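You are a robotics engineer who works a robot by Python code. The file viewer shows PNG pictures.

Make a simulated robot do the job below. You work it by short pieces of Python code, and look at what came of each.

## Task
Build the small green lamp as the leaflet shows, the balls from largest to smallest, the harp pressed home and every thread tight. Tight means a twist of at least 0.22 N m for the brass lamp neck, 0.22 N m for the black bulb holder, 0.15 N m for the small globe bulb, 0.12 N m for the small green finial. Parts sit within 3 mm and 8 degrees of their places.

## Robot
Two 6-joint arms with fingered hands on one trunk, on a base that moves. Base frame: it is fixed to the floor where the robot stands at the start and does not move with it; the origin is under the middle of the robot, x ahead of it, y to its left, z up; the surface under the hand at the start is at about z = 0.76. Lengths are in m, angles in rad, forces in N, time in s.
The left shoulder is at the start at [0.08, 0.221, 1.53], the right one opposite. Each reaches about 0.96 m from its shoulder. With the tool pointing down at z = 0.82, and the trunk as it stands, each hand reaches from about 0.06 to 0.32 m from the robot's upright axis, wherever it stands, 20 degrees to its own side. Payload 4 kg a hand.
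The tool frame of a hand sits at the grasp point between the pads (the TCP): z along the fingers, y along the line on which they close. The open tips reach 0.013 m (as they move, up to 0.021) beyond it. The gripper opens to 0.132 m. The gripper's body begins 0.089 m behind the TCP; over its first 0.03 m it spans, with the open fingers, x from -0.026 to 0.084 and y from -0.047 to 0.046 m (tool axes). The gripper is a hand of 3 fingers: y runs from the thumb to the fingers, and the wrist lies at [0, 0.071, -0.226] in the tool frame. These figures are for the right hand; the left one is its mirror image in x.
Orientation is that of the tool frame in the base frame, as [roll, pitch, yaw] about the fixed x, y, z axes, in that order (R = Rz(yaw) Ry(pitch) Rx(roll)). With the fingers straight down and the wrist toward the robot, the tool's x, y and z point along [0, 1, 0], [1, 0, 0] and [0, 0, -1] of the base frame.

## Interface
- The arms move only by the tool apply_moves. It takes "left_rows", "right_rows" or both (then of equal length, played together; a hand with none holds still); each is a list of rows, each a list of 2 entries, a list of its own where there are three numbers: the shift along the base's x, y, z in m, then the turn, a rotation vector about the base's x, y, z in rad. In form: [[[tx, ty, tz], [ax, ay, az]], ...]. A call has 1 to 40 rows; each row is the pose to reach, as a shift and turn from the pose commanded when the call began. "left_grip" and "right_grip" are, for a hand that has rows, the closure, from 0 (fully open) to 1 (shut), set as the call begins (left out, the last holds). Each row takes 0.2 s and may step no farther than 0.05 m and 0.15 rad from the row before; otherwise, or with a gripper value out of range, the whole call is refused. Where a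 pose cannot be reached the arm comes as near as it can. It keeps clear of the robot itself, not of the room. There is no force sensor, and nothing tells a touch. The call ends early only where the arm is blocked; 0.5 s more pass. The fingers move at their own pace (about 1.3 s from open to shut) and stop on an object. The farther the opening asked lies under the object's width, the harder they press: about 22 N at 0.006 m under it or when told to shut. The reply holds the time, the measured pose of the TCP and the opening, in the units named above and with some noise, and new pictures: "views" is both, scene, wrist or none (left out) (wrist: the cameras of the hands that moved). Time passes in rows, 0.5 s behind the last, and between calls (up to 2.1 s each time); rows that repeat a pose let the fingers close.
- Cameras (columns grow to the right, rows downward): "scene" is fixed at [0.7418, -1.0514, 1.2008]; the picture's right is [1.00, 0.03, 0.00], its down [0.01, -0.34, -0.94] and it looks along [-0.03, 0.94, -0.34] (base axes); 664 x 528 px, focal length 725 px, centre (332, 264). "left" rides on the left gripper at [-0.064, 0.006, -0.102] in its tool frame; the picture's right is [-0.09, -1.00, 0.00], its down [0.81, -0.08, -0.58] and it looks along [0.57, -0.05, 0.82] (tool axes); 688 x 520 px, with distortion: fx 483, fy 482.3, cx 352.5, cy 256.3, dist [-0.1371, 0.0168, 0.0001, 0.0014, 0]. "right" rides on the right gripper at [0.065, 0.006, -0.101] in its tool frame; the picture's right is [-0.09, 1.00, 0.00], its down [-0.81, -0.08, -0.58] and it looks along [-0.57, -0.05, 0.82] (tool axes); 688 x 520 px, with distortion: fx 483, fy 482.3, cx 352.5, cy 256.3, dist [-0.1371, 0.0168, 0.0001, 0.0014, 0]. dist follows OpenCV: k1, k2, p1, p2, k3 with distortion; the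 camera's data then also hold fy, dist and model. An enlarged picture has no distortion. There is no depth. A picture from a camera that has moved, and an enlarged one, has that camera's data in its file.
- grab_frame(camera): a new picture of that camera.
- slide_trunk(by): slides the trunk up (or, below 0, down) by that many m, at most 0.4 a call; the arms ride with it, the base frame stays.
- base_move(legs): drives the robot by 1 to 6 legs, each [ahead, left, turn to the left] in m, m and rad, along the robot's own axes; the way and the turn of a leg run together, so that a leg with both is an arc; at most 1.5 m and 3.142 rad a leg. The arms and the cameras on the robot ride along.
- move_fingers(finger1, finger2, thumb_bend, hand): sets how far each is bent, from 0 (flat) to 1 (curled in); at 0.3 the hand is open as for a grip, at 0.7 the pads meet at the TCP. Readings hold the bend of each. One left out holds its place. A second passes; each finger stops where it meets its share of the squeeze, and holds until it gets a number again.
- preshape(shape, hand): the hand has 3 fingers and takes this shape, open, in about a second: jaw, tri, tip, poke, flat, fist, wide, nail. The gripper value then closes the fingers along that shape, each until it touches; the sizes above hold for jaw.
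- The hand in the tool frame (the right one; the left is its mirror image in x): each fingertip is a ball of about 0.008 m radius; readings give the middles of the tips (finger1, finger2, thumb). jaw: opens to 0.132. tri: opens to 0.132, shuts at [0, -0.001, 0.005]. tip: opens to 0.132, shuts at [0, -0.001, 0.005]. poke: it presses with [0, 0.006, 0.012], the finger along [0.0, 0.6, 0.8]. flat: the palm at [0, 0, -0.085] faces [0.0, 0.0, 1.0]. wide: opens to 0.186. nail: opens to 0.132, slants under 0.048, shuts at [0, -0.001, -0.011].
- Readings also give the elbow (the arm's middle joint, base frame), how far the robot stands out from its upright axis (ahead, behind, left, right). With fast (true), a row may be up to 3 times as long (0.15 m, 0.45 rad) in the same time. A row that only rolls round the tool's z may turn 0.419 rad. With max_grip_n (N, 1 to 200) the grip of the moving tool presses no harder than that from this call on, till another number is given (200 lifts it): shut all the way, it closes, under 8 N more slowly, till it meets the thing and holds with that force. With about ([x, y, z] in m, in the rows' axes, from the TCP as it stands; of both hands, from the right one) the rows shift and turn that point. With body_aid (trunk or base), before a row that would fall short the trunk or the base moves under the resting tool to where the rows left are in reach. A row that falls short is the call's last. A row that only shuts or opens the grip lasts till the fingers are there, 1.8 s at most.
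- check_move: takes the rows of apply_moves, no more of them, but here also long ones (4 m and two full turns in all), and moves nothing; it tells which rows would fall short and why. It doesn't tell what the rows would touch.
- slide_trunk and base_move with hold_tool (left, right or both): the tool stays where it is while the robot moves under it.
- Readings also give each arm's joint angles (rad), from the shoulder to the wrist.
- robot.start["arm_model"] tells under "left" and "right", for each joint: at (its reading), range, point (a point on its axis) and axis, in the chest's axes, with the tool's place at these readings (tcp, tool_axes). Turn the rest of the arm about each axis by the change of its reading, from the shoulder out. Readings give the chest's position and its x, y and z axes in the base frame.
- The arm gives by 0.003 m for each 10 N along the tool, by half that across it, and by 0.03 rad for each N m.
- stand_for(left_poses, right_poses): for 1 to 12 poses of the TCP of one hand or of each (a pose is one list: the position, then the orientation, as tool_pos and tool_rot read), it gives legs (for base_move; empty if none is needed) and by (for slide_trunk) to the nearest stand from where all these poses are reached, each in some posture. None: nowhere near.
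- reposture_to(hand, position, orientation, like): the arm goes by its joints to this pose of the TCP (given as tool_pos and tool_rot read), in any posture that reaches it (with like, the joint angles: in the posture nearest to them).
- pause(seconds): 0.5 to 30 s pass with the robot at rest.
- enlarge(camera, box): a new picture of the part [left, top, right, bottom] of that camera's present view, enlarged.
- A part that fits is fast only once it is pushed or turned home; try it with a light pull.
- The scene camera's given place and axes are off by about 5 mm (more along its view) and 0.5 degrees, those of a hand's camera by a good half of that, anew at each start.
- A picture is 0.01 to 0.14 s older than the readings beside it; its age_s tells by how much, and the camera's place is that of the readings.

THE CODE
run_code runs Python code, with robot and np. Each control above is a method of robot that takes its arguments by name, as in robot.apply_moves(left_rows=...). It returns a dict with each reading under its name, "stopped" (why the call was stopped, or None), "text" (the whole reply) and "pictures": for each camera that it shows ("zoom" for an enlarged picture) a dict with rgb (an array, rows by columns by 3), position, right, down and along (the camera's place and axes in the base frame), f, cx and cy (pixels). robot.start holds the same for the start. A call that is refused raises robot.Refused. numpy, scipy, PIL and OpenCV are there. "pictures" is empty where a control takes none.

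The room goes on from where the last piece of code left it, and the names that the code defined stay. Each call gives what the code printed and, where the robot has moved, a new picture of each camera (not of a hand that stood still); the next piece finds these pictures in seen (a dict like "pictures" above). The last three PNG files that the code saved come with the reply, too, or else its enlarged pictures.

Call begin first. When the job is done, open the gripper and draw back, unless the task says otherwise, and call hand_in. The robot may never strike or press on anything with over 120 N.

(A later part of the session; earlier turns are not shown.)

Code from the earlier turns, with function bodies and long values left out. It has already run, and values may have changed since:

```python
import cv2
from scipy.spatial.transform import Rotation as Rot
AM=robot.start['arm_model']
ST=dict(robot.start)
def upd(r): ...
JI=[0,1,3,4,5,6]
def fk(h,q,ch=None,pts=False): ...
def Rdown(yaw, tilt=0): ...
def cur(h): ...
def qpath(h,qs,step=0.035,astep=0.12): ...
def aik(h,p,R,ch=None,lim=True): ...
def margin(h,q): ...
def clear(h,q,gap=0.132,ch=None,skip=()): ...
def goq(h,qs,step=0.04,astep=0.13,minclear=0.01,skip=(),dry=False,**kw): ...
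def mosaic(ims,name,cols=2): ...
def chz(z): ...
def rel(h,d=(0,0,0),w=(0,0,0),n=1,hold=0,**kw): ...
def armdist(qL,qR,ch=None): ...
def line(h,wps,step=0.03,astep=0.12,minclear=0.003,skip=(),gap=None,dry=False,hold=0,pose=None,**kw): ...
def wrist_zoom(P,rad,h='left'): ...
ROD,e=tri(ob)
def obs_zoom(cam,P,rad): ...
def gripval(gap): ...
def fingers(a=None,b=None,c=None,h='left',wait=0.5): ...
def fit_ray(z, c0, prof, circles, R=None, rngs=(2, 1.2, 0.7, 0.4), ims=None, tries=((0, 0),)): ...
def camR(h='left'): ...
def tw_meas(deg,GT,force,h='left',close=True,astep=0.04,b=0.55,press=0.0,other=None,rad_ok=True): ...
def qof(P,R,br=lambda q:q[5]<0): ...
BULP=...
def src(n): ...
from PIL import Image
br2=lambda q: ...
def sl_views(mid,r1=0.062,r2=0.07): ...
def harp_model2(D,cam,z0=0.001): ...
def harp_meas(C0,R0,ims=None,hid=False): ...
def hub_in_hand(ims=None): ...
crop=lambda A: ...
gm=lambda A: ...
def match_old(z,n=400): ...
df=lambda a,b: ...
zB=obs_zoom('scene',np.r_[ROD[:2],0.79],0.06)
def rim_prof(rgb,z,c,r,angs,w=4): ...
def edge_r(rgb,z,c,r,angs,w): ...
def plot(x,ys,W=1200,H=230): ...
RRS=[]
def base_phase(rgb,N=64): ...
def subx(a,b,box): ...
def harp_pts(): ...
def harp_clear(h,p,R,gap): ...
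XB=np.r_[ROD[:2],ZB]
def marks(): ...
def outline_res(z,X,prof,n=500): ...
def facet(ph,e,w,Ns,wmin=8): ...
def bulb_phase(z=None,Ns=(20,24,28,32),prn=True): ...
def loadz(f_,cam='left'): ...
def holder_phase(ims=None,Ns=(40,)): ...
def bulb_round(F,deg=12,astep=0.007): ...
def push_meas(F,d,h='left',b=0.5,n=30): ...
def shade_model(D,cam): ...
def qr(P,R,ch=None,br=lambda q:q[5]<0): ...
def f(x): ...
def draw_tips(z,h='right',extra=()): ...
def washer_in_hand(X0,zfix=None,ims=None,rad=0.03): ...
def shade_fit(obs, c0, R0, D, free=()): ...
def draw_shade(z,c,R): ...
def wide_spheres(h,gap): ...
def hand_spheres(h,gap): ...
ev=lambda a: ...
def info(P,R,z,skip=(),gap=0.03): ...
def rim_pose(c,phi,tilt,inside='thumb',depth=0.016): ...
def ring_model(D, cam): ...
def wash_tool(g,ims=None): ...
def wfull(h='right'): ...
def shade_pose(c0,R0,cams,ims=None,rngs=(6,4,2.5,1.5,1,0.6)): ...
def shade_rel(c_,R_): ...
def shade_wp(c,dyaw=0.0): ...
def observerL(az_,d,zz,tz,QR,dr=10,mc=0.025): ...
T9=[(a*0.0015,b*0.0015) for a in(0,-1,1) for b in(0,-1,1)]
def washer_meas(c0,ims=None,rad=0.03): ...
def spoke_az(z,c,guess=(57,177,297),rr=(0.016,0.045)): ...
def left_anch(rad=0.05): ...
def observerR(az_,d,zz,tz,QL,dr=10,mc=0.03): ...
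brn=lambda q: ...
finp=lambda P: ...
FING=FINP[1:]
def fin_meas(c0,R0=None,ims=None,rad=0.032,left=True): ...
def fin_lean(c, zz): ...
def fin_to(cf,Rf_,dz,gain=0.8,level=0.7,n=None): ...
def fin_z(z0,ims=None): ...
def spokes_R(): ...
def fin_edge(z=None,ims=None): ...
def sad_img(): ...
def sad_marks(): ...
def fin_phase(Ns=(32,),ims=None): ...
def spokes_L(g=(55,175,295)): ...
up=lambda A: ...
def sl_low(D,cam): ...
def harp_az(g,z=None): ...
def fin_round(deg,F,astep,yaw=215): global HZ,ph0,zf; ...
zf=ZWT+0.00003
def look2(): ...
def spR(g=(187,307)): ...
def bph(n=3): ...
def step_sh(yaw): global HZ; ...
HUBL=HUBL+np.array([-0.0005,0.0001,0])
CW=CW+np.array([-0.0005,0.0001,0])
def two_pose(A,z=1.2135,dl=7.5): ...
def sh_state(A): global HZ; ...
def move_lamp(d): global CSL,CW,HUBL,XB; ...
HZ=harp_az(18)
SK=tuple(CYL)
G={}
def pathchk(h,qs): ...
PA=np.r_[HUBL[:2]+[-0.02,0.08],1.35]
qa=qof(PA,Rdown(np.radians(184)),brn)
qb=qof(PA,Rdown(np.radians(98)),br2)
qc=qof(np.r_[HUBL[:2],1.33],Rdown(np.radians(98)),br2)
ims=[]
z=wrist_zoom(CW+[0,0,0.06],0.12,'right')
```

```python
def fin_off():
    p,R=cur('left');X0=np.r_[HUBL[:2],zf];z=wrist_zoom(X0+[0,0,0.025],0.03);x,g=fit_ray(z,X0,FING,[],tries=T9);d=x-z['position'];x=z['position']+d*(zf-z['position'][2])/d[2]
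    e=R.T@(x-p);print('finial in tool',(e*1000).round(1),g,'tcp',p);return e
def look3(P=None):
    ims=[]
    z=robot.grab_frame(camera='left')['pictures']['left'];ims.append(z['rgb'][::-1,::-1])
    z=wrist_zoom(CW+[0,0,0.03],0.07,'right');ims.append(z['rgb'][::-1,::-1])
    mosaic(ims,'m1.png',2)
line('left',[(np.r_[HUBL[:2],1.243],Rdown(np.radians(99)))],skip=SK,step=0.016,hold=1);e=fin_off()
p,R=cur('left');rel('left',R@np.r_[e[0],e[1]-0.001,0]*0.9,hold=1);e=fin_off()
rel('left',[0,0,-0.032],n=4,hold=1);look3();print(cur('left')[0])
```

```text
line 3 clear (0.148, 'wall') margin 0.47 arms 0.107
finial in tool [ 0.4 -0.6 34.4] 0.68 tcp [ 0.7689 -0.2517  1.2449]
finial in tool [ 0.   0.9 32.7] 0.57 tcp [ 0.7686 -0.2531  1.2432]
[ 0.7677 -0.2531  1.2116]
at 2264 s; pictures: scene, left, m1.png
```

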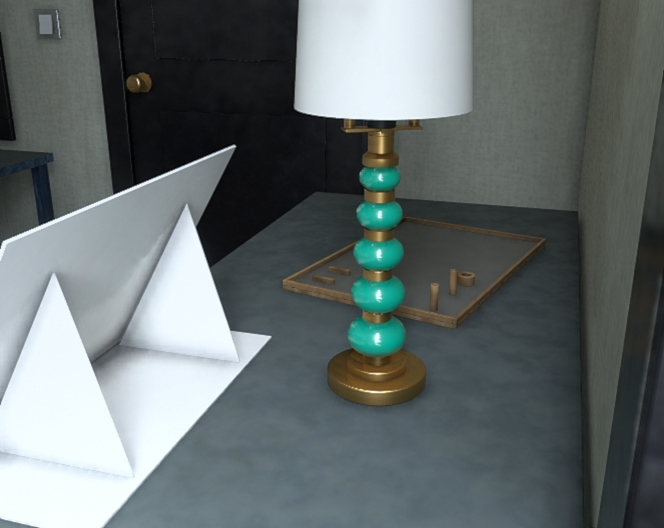

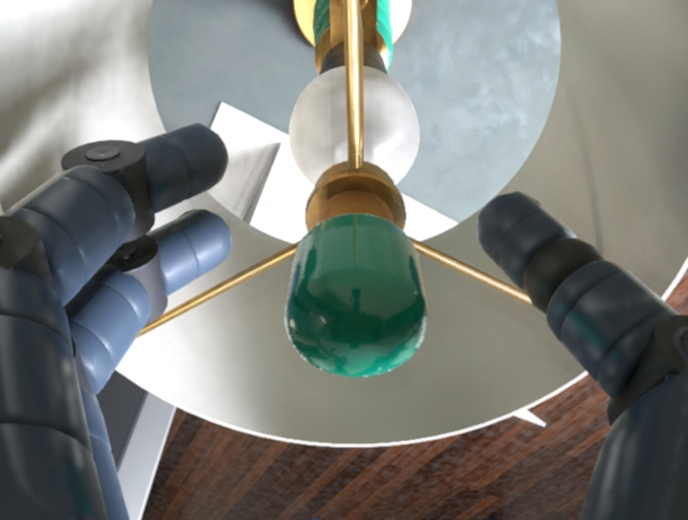

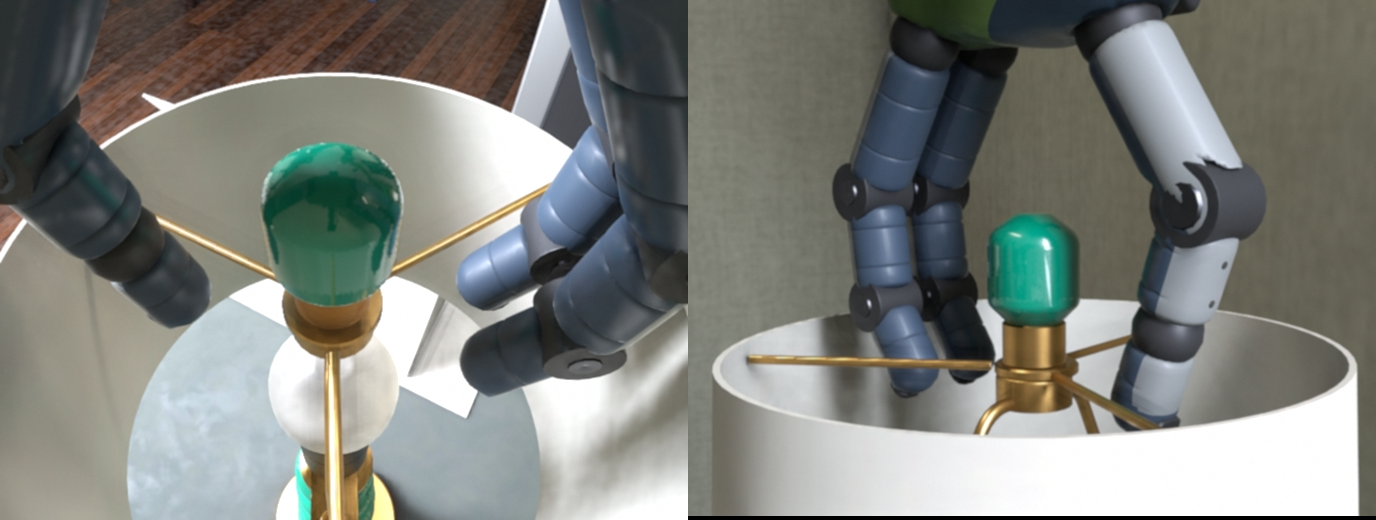

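```python
def hubR():
    z=wrist_zoom(CW+[0,0,0.028],0.035,'right');X0=np.r_[HUBL[:2],zf];x,g=fit_ray(z,X0,FING,[],tries=T9);print('finial R',((x-X0)*1000).round(1),g);return x-X0
hubR();rel('left',[0,0,-0.018],n=4,hold=1);d=hubR()
if np.linalg.norm(d[:2])<0.002: rel('left',[0,0,-0.016],n=4,hold=1);hubR()
look3();print(cur('left')[0])
```

```text
finial R [ 0.2 -0.3 -0.3] 0.87
finial R [ 0.3 -0.3 -0.2] 0.88
finial R [ 0.3 -0.2 -0.2] 0.86
[ 0.7691 -0.2526  1.1769]
at 2267 s; pictures: scene, left, m1.png
```

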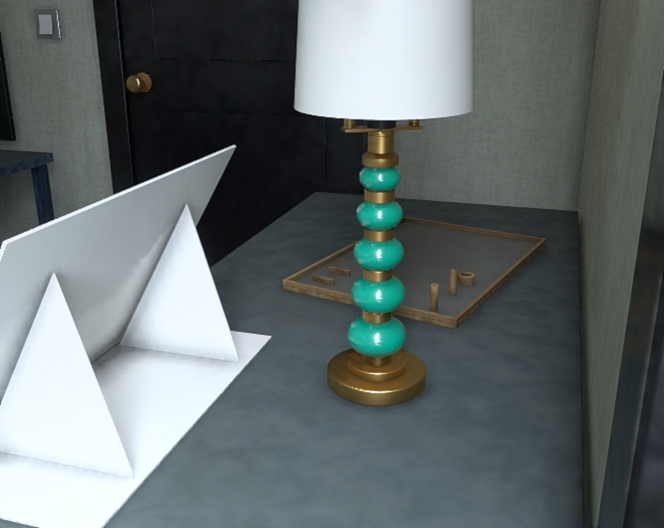

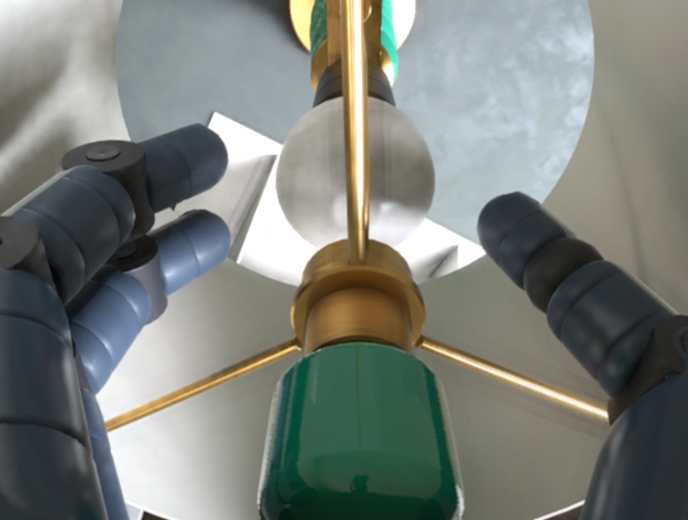

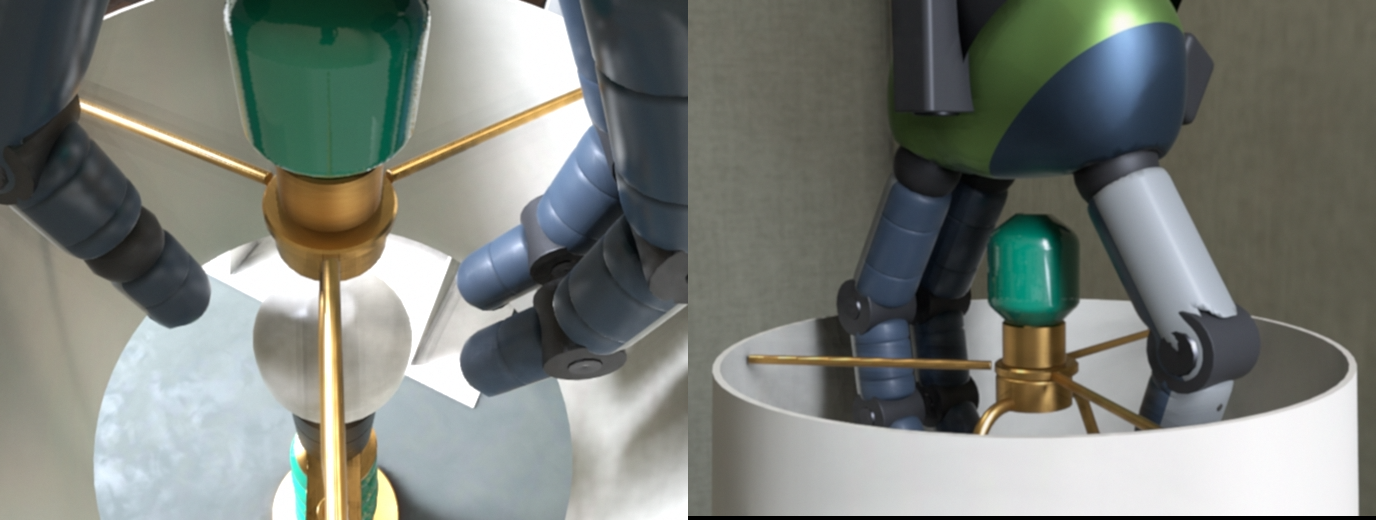

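```python
p,R=cur('left');a=np.r_[HUBL[:2],p[2]]-p
rel('left',[0,0,-0.0075],[0,0,np.radians(5)],n=4,hold=1,about=(R@np.array([0,0.001,0])).tolist());hubR()
def bulb_off():
    p,R=cur('left');z=wrist_zoom(XB+[0,0,0.055],0.035);x,g=fit_ray(z,XB,BULP,[],tries=T9);d=x-z['position'];x=z['position']+d*(XB[2]-z['position'][2])/d[2]
    e=R.T@(x-p);print('bulb in tool',(e*1000).round(1),g,'tcp',p);return e
e=bulb_off();look3()
```

```text
finial R [ 0.2 -0.2 -0.2] 0.83
bulb in tool [-0.5  1.  71.2] 0.51 tcp [ 0.7675 -0.2528  1.1702]
at 2268 s; pictures: scene, left, m1.png
```

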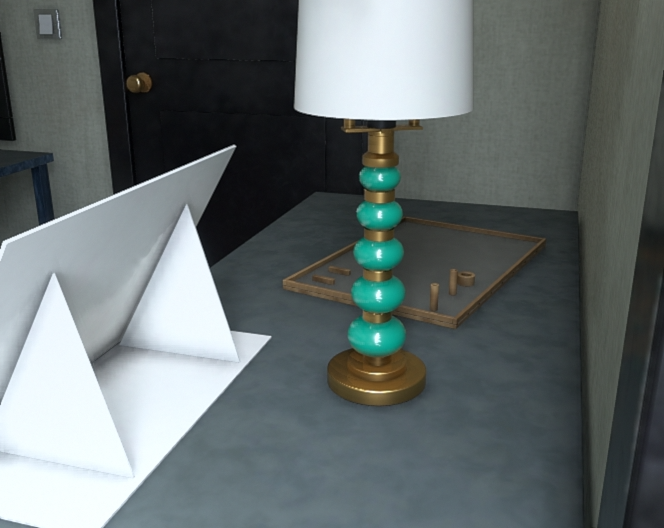

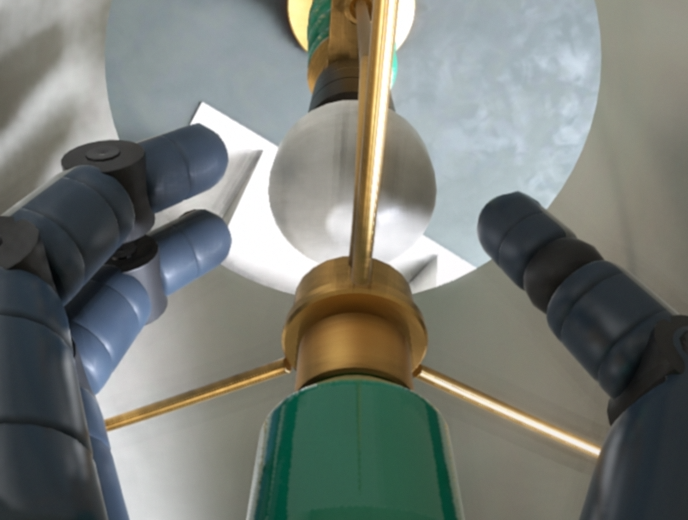

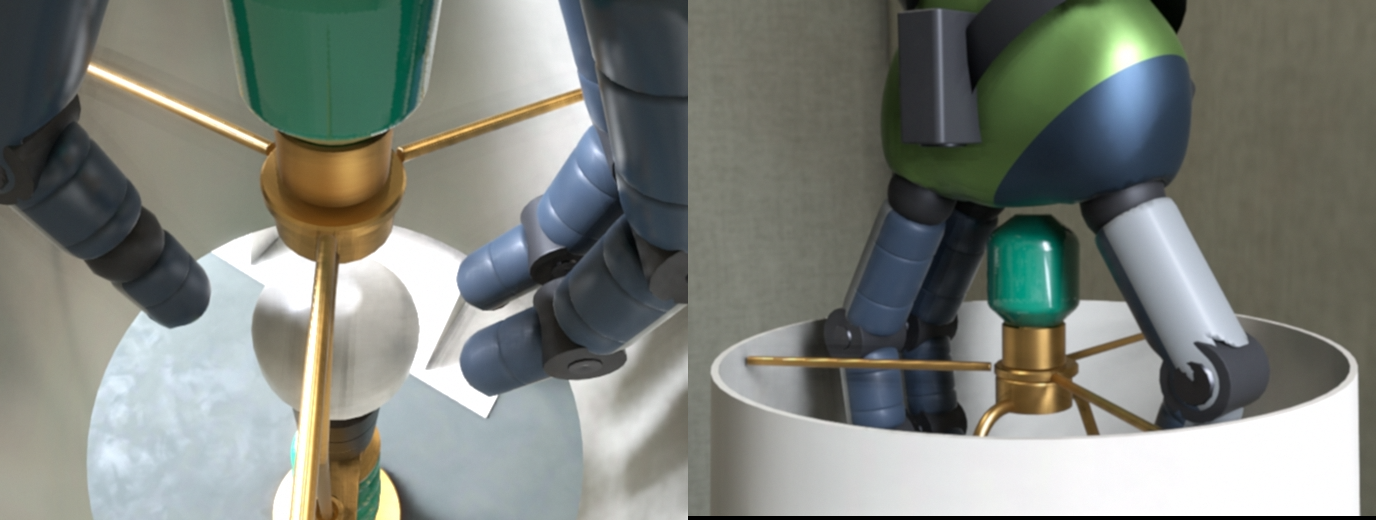

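```python
rel('left',[0,0,-0.002],n=1,hold=1)
upd(robot.apply_moves(left_rows=[[[0,0,0],[0,0,0]]]*6,left_grip=1.0,max_grip_n=6))
print(ST['left_finger_gap'],ST['left_fingertips'],ST['left_bend'],cur('left')[0]);hubR();look3();harp_az(HZ)
```

```text
0.0331 [[-0.0119, 0.0238, 0.0045], [0.0125, 0.0243, 0.0055], [0.0, -0.0256, 0.004]] [0.6, 0.6, 0.6] [ 0.7677 -0.2533  1.1664]
finial R [ 0.2 -0.2 -0.1] 0.91
   harp az 13.9 (dx -0.23 mm, 0.47)
at 2271 s; pictures: scene, left, m1.png
```

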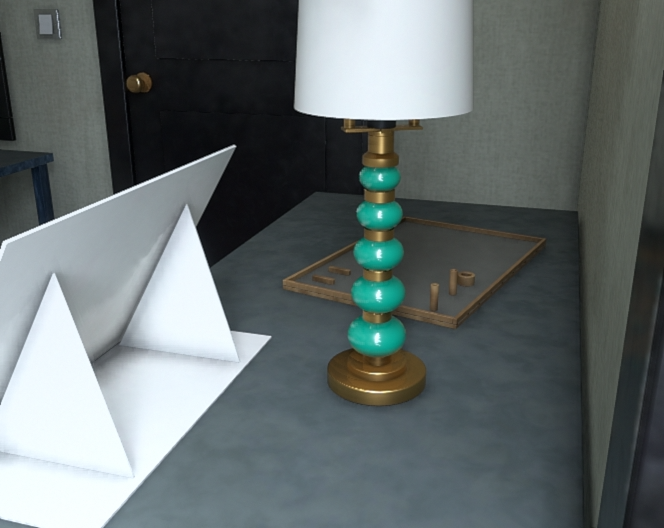

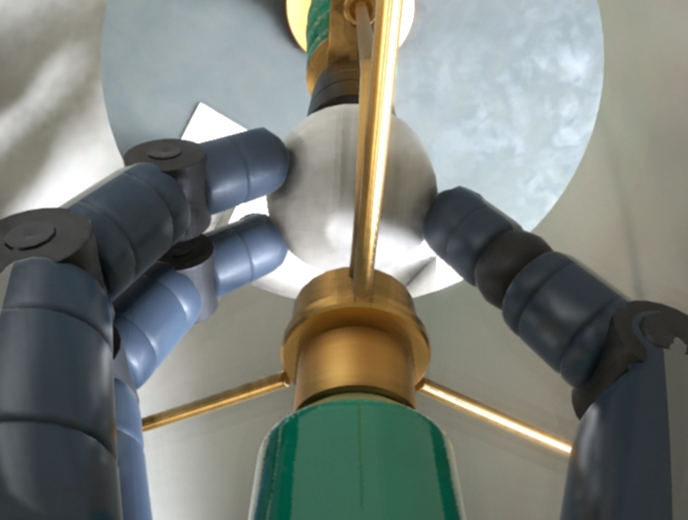

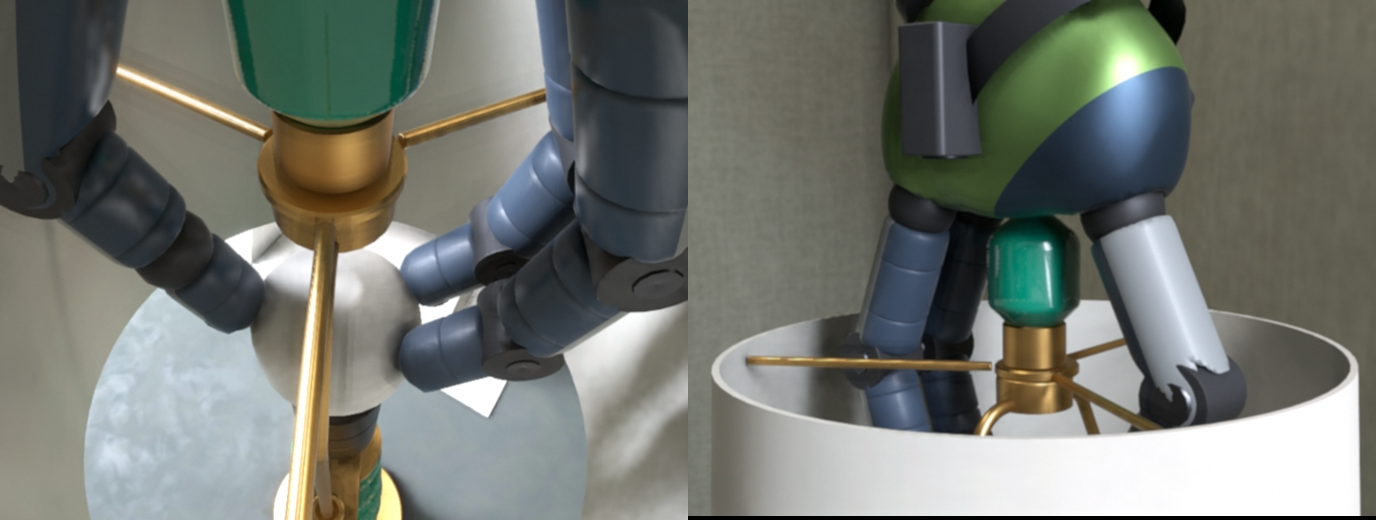

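```python
fingers(0.52,0.52,0.52)
def yawL():
    p,R=cur('left');return round(float(np.degrees(np.arctan2(R[1,1],R[0,1]))%360),1)
print(yawL());bulb_phase(Ns=(32,));bulb_phase(Ns=(32,))
GTB2=np.array([0,0.001,0.068])
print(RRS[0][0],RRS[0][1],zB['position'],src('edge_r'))
imb0=np.mean([obs_zoom('scene',np.r_[ROD[:2],0.79],0.06)['rgb'].astype(float) for i in range(3)],0)
T=tw_meas(11,GTB2,13,astep=0.008,b=0.52,press=0.0015)
print(yawL());bulb_phase(Ns=(32,));bulb_phase(Ns=(32,));hubR();harp_az(HZ);look3()
```

```text
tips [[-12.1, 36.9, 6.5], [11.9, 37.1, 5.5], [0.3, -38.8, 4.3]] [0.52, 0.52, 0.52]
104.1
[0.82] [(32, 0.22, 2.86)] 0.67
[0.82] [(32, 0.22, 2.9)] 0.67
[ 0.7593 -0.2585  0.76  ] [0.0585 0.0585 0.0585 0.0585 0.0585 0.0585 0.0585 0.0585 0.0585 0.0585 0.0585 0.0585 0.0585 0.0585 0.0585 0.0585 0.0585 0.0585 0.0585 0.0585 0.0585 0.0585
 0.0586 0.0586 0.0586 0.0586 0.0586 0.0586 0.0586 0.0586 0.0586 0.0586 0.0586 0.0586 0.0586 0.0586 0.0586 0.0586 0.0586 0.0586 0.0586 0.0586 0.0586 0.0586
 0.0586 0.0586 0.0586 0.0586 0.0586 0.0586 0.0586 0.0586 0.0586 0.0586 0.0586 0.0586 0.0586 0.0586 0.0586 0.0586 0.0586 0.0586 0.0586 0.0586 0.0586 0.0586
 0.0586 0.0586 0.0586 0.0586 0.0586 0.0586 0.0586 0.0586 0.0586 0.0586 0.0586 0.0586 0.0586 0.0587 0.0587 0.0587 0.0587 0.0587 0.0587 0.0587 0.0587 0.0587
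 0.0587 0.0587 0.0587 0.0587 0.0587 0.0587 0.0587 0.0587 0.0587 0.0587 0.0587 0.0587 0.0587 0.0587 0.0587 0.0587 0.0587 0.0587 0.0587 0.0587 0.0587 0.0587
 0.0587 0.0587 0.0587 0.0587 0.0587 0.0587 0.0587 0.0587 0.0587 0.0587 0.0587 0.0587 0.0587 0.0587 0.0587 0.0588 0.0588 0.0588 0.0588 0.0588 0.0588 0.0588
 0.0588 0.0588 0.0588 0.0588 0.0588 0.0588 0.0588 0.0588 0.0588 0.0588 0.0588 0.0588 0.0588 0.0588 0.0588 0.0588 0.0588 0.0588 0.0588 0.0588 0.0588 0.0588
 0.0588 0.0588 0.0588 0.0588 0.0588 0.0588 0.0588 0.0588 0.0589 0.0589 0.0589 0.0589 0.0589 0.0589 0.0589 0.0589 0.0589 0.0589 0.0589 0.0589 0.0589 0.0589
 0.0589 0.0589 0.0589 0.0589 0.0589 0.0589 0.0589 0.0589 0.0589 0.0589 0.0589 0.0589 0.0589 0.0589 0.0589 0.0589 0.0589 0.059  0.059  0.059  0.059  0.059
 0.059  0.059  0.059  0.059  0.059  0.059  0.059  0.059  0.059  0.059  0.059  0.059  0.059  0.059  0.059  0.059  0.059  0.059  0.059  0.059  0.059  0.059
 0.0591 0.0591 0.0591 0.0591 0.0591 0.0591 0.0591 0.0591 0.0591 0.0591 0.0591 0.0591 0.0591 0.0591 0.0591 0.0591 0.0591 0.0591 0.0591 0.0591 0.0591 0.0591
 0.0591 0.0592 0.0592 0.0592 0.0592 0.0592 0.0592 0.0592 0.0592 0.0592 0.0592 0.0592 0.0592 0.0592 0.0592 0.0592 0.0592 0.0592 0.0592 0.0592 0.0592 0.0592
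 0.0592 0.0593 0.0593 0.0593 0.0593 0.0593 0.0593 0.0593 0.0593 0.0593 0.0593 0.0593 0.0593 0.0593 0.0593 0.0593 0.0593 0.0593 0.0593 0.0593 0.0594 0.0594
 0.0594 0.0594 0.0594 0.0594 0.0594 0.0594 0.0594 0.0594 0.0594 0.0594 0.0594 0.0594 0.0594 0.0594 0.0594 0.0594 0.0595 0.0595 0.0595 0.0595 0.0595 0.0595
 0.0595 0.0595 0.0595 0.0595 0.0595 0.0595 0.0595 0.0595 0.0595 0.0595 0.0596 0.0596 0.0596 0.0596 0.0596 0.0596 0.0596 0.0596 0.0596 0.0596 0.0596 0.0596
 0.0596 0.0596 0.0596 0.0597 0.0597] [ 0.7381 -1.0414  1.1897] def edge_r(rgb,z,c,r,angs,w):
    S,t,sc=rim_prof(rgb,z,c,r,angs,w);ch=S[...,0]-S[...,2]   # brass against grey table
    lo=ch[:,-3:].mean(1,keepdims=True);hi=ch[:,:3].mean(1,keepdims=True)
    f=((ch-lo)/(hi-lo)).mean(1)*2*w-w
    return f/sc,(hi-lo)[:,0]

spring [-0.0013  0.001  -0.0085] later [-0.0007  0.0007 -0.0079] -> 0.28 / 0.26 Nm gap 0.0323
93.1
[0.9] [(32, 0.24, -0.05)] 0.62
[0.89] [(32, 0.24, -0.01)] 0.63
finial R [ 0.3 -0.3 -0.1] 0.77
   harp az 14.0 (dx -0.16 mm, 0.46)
at 2282 s; pictures: scene, left, m1.png
```

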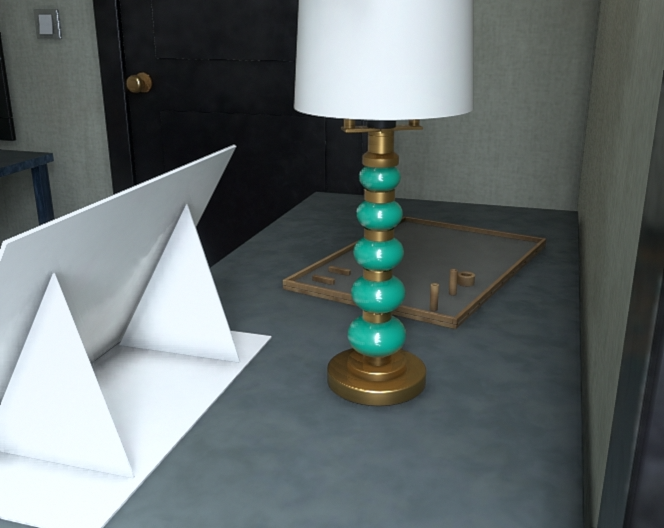

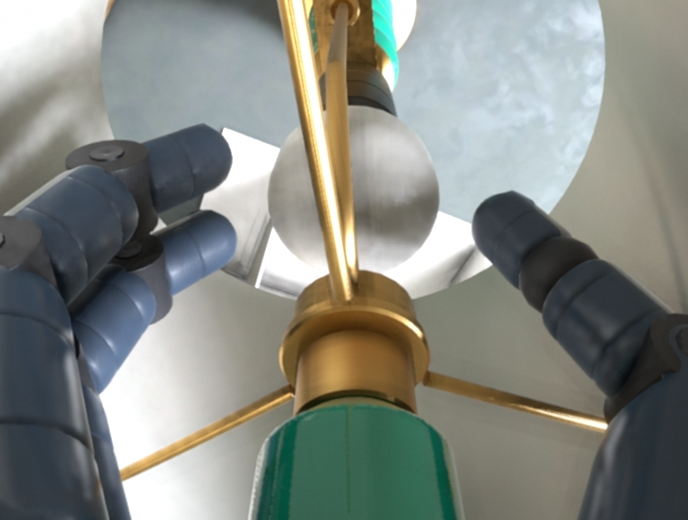

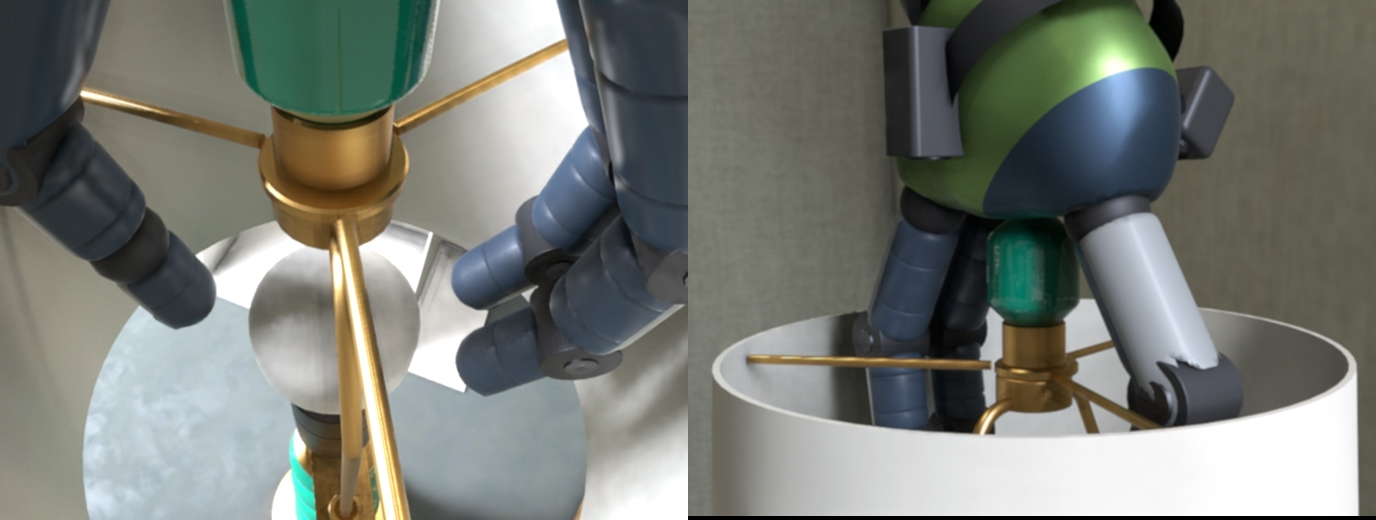

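```python
def bulb_round2(F,deg=11,press=0.0035,astep=0.008):
    p,R=cur('left');rel('left',[0,0,0.0035],n=1,hold=1)
    p,R=cur('left');rel('left',w=[0,0,np.radians(104.5-yawL())],n=3,hold=1,about=(R@GTB2).tolist())
    e=bulb_off();p,R=cur('left');rel('left',R@np.r_[e[0]+0.0003,e[1]-0.001,0]*0.8+[0,0,1.1678-p[2]],n=1,hold=1)
    print(yawL(),cur('left')[0]);a=bulb_phase(Ns=(32,),prn=False)[0][2];a2=bulb_phase(Ns=(32,),prn=False)[0][2]
    T=tw_meas(deg,GTB2,F,astep=astep,b=0.52,press=press)
    b=bulb_phase(Ns=(32,),prn=False)[0][2];b2=bulb_phase(Ns=(32,),prn=False)[0][2];print('   bulb phase before',a,a2,'after',b,b2,'z',cur('left')[0][2]);hubR();harp_az(HZ);return T
bulb_round2(16,press=0.002);look3()
```

```text
bulb in tool [-0.8 -0.1 70.7] 0.42 tcp [ 0.7678 -0.2529  1.1697]
104.6 [ 0.7668 -0.2532  1.1663]
spring [-0.007   0.0007 -0.014 ] later [-0.0073  0.0003 -0.012 ] -> 0.47 / 0.40 Nm gap 0.0322
   bulb phase before -0.49 -0.44 after 4.43 4.44 z 1.1641
finial R [ 0.3 -0.3 -0.1] 0.83
   harp az 13.8 (dx -0.16 mm, 0.47)
at 2293 s; pictures: scene, m1.png
```

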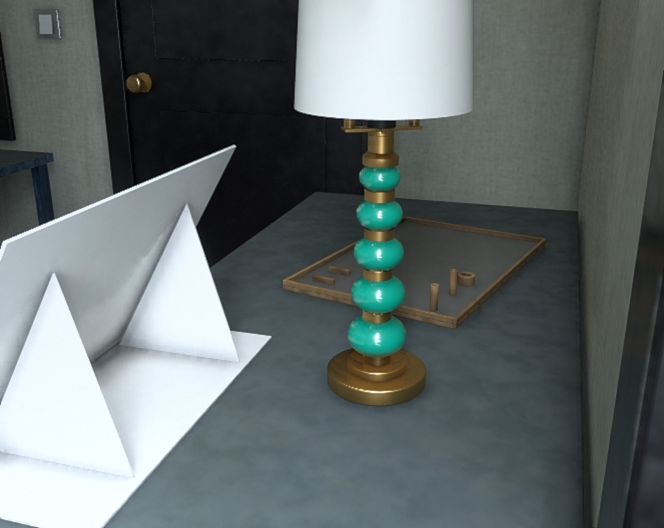

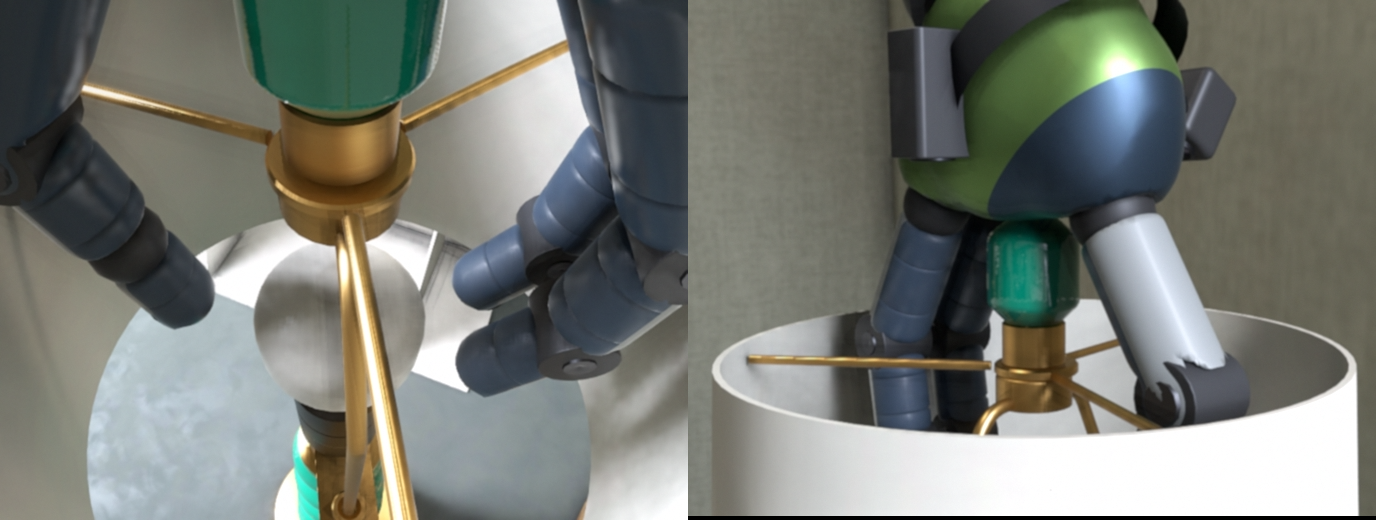

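```python
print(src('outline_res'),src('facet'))
def tw_meas2(deg,GT,force,astep,b,press,P=None):
    h='left';p,R1=cur(h);n=max(2,int(np.ceil(np.radians(abs(deg))/astep)))
    upd(robot.apply_moves(left_rows=[[[0,0,0],[0,0,0]]]*4,left_grip=1.0,max_grip_n=force))
    rows=[[[0,0,-press*min(1,3*i/n)],[0,0,-np.radians(deg)*i/n]] for i in range(1,n+1)]
    r=upd(robot.apply_moves(left_rows=rows,about=(R1@GT).tolist(),views='wrist'));assert not r['stopped'],r['stopped']
    z=r['pictures'][h];A=np.array([z['right'],z['down'],z['along']]).T;g=ST[h+'_finger_gap']
    ims=[z['rgb'][::-1,::-1],wrist_zoom(CW+[0,0,0.01],0.06,'right')['rgb'][::-1,::-1]]
    upd(robot.pause(seconds=0.5));A2,_=camR(h)
    upd(robot.move_fingers(hand=h,finger1=b,finger2=b,thumb_bend=b));upd(robot.pause(seconds=0.6));B,_=camR(h)
    w=Rot.from_matrix(B@A.T).as_rotvec();w2=Rot.from_matrix(B@A2.T).as_rotvec()
    print('spring',w.round(4),'later',w2.round(4),'-> %.2f / %.2f Nm'%(-w[2]/0.03,-w2[2]/0.03),'gap',g);mosaic(ims,'m1.png',2);return -w[2]/0.03
def bulb_round2(F,deg=11,press=0.0035,astep=0.008,y0=104.5):
    p,R=cur('left');rel('left',[0,0,0.0045],n=1,hold=1)
    p,R=cur('left');rel('left',w=[0,0,np.radians(y0-yawL())],n=3,hold=1,about=(R@GTB2).tolist())
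    e=bulb_off();p,R=cur('left');rel('left',R@np.r_[e[0]+0.0003,e[1]-0.001,0]*0.8+[0,0,1.1675-p[2]],n=1,hold=1)
    print(yawL(),cur('left')[0]);a=bulb_phase(Ns=(32,),prn=False)[0][2];a2=bulb_phase(Ns=(32,),prn=False)[0][2]
    T=tw_meas2(deg,GTB2,F,astep,0.52,press)
    b=bulb_phase(Ns=(32,),prn=False)[0][2];b2=bulb_phase(Ns=(32,),prn=False)[0][2];print('   bulb phase before',a,a2,'after',b,b2,'z',cur('left')[0][2]);hubR();harp_az(HZ);return T
bulb_round2(13,deg=8,press=0.0015,astep=0.006)
```

```text
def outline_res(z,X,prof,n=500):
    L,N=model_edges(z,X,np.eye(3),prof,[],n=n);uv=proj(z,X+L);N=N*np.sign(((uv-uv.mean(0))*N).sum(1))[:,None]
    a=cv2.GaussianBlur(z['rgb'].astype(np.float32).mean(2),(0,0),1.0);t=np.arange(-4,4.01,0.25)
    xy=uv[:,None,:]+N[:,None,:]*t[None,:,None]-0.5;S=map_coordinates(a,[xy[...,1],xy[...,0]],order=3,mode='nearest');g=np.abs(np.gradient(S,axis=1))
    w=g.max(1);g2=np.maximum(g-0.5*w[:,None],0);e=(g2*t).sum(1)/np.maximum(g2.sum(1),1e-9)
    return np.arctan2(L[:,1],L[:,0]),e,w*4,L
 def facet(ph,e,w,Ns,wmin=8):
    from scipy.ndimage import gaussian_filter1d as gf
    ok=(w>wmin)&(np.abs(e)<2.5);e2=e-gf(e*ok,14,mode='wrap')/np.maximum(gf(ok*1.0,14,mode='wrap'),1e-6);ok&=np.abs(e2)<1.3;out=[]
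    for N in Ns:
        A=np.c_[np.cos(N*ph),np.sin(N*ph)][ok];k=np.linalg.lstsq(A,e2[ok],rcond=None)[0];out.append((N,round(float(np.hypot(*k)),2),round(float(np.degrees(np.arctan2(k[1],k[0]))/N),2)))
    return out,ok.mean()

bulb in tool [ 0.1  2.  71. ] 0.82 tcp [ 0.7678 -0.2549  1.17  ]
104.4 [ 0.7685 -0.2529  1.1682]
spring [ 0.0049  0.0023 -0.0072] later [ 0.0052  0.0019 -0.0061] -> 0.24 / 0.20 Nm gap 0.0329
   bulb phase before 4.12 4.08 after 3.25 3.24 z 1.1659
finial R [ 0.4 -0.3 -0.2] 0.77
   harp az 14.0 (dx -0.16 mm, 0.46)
at 2304 s; pictures: scene, m1.png
```

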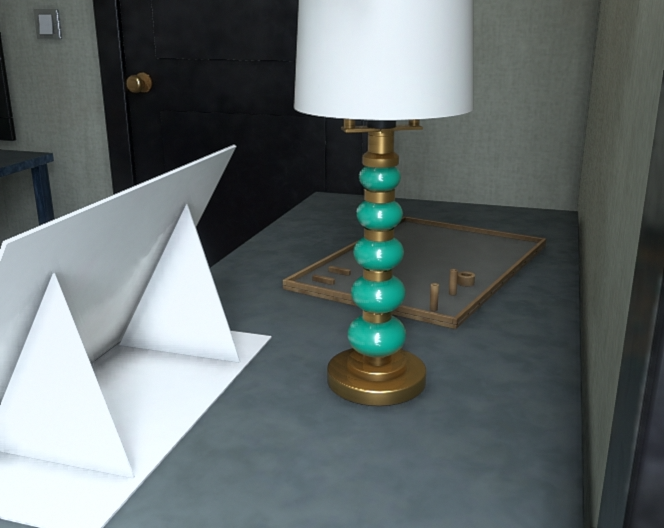

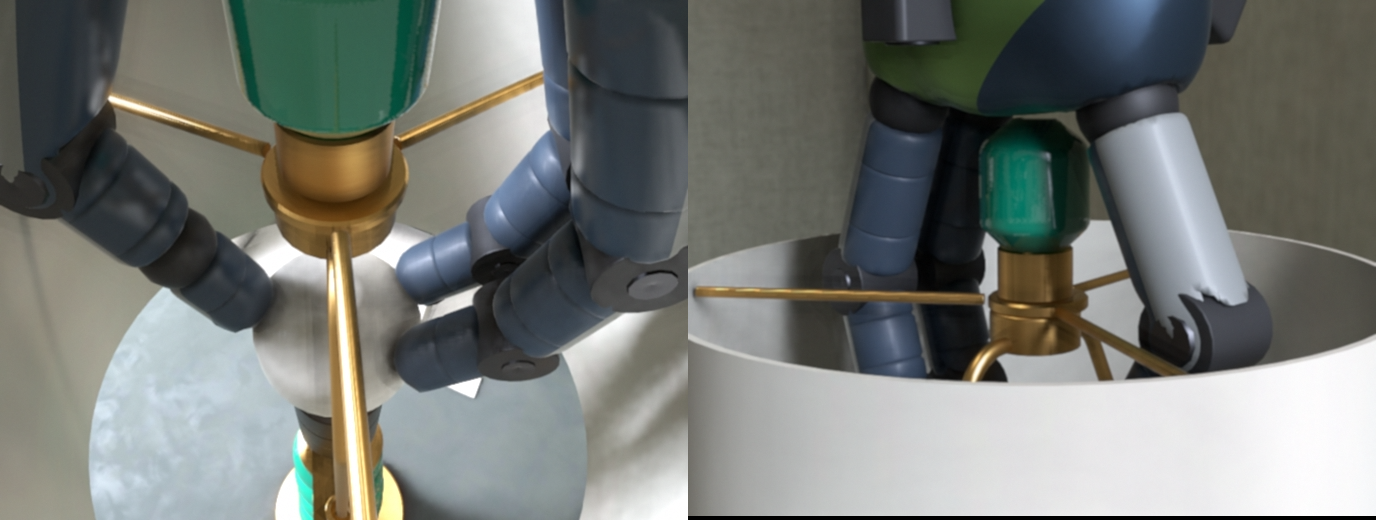

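```python
bulb_round2(16,deg=9,press=0.003,astep=0.006,y0=105)
```

```text
bulb in tool [ 0.1  0.8 71.2] 0.52 tcp [ 0.7686 -0.2534  1.1702]
105.2 [ 0.7688 -0.2531  1.1683]
spring [ 0.0038  0.0043 -0.0091] later [ 0.0052  0.0021 -0.0046] -> 0.30 / 0.15 Nm gap 0.0328
   bulb phase before 3.2 3.14 after 0.73 0.78 z 1.1649
finial R [-0.2 -0.2 -1.4] 0.71
   harp az 13.8 (dx -0.23 mm, 0.46)
at 2315 s; pictures: scene, m1.png
```

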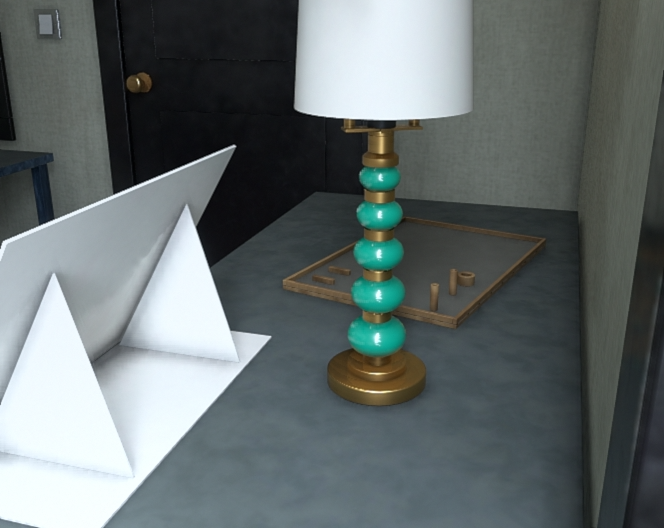

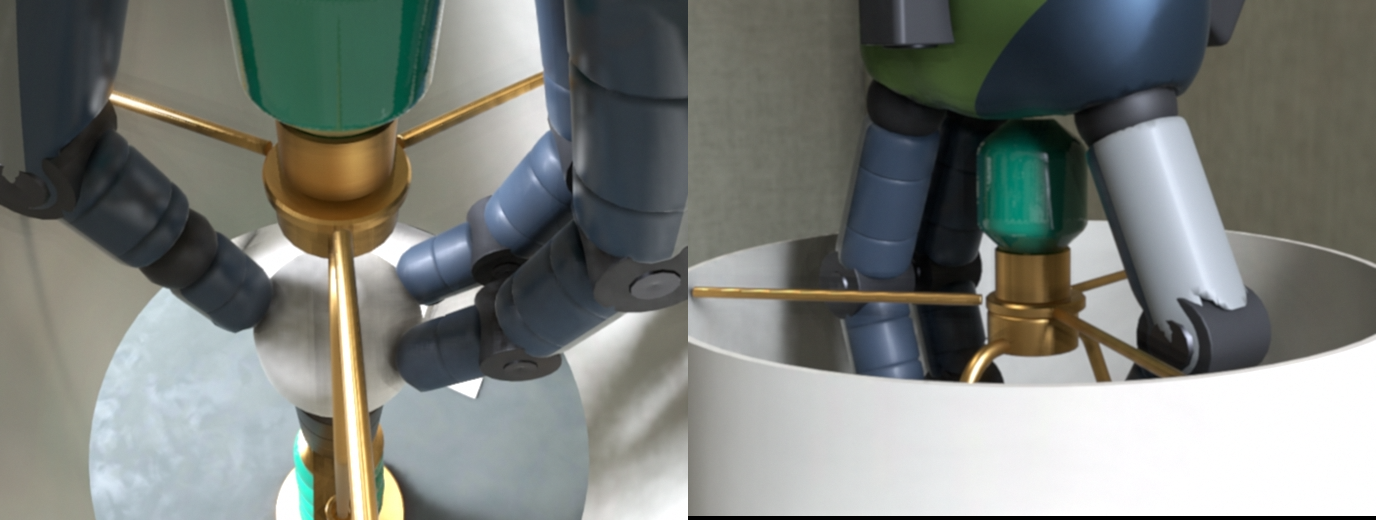

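```python
import os,glob,json
fs=sorted(glob.glob('pics/*_zoom.png'),key=lambda f:int(os.path.basename(f).split('_')[0]))
sel=[]
for f_n in fs[-140:]:
    j=json.load(open(f_n[:-4]+'.json'))
    if abs(j['position'][1]+1.05)<0.02 and j['f']>5000: sel.append((f_n,round(j['f']),np.round(j['along'],3).tolist(),round(j['cx']),round(j['cy'])))
for s in sel[-12:]: print(s)
ims=[]
for s in sel[-7:]:
    a=np.array(Image.open(s[0]).convert('RGB')).astype(float)[200:290,220:450];a=np.clip(255*(a/90)**0.7,0,255).astype(np.uint8);ims.append(cv2.resize(a,None,fx=3,fy=3,interpolation=cv2.INTER_CUBIC))
mosaic(ims,'m1.png',2)
print(os.path.getsize('printed.txt'))
```

```text
('pics/4498_zoom.png', 5106, [-0.028, 0.94, -0.339], 36, 1218)
('pics/4505_zoom.png', 5106, [-0.028, 0.94, -0.339], 36, 1218)
('pics/4517_zoom.png', 5106, [-0.028, 0.94, -0.339], 36, 1218)
('pics/4524_zoom.png', 5106, [-0.028, 0.94, -0.339], 36, 1218)
('pics/4531_zoom.png', 5106, [-0.028, 0.94, -0.339], 36, 1218)
('pics/4538_zoom.png', 5106, [-0.028, 0.94, -0.339], 36, 1218)
('pics/4561_zoom.png', 5106, [-0.028, 0.94, -0.339], -16, 1225)
('pics/4612_zoom.png', 5106, [-0.028, 0.94, -0.339], -16, 1225)
('pics/4640_zoom.png', 5106, [-0.028, 0.94, -0.339], -16, 1225)
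('pics/4668_zoom.png', 5106, [-0.028, 0.94, -0.339], -16, 1225)
('pics/4698_zoom.png', 5106, [-0.028, 0.94, -0.339], -16, 1225)
('pics/4725_zoom.png', 5106, [-0.028, 0.94, -0.339], -16, 1225)
0
at 2315 s; pictures: m1.png
```

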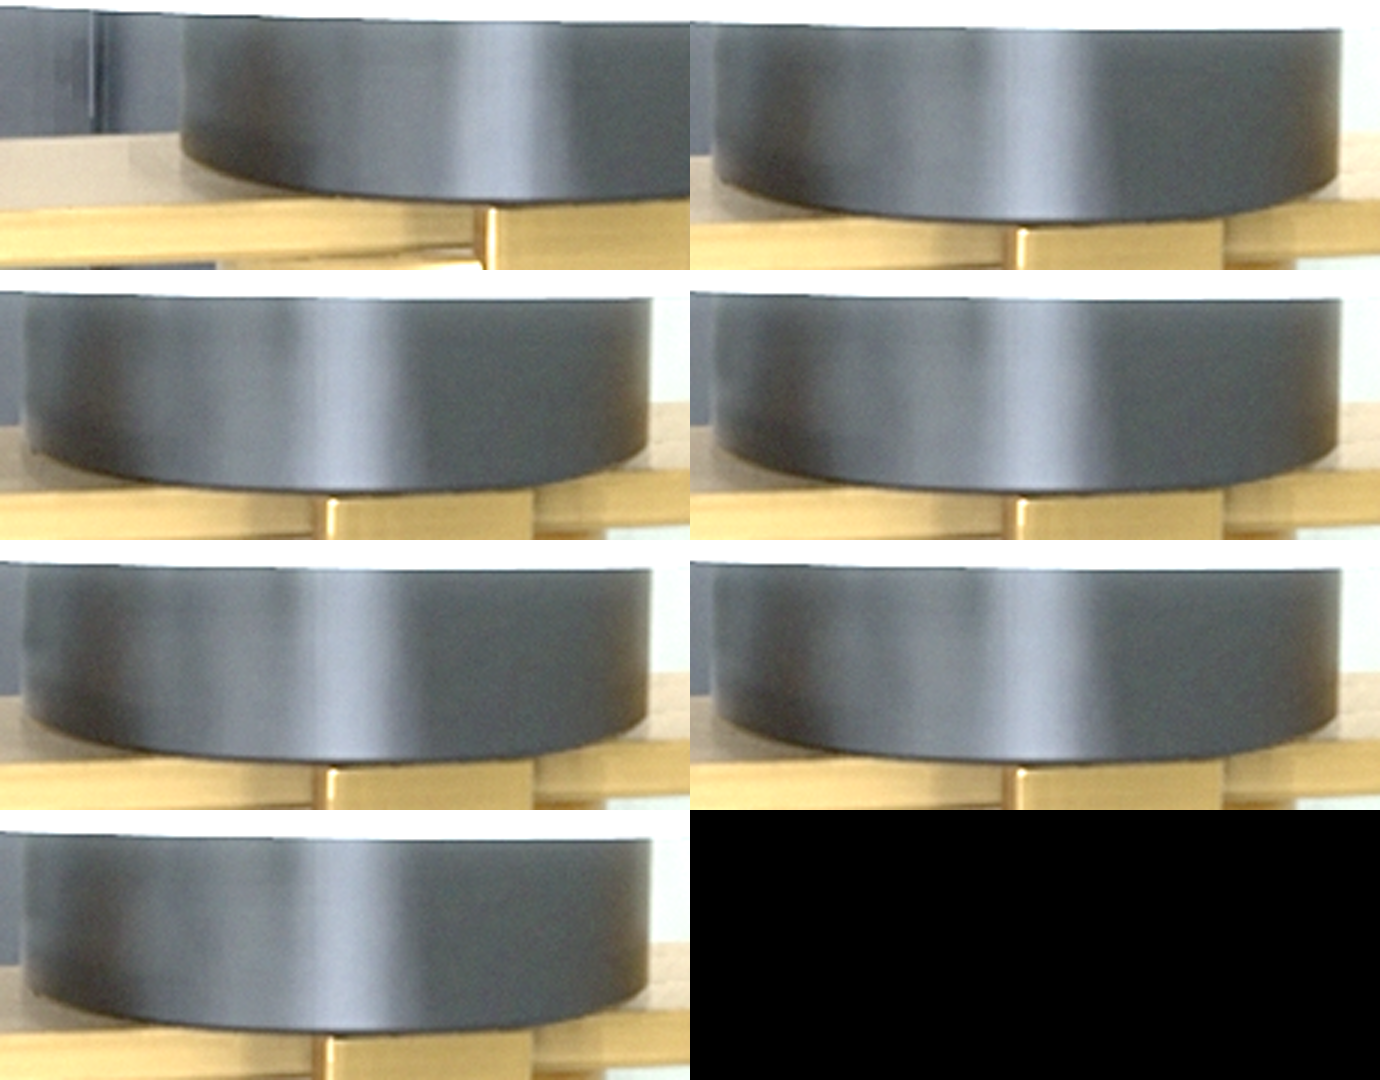

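```python
def hold_img(n=4): return np.mean([obs_zoom('scene',np.r_[ROD[:2],1.078],0.02)['rgb'].astype(float) for i in range(n)],0)
H0=hold_img()
bulb_round2(16,deg=11,press=0.0025,astep=0.008,y0=104.5);H1=hold_img()
bulb_round2(16,deg=11,press=0.0025,astep=0.008,y0=104.5);H2=hold_img()
def enh(a): return np.clip(255*(a/90)**0.7,0,255).astype(np.uint8)
def dif(a,b): return np.clip(128+12*cv2.GaussianBlur((a/np.median(a)-b/np.median(b)).astype(np.float32)*np.median(a),(0,0),1.5),0,255).astype(np.uint8)
mosaic([enh(H0),enh(H2),dif(H1,H0),dif(H2,H0)],'m2.png',2)
```

```text
bulb in tool [-0.4  2.6 69.5] 0.78 tcp [ 0.7687 -0.2541  1.1685]
104.1 [ 0.7678 -0.2504  1.1695]
spring [ 0.0065  0.0037 -0.0058] later [ 0.0059  0.0047 -0.0041] -> 0.19 / 0.14 Nm gap 0.0285
   bulb phase before 0.92 0.92 after 0.83 0.84 z 1.1645
finial R [ 0.2 -0.1  0.4] 0.72
   harp az 14.0 (dx -0.23 mm, 0.47)
bulb in tool [-1.1 -0.3 70.2] 0.69 tcp [ 0.7676 -0.2517  1.1692]
104.6 [ 0.7674 -0.2531  1.1683]
spring [ 0.002   0.003  -0.0018] later [ 0.0021  0.0029 -0.0017] -> 0.06 / 0.06 Nm gap 0.033
   bulb phase before 0.74 0.81 after 0.35 0.39 z 1.1662
finial R [ 0.6 -0.3  0.7] 0.81
   harp az 13.9 (dx -0.23 mm, 0.46)
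at 2338 s; pictures: scene, m1.png, m2.png
```

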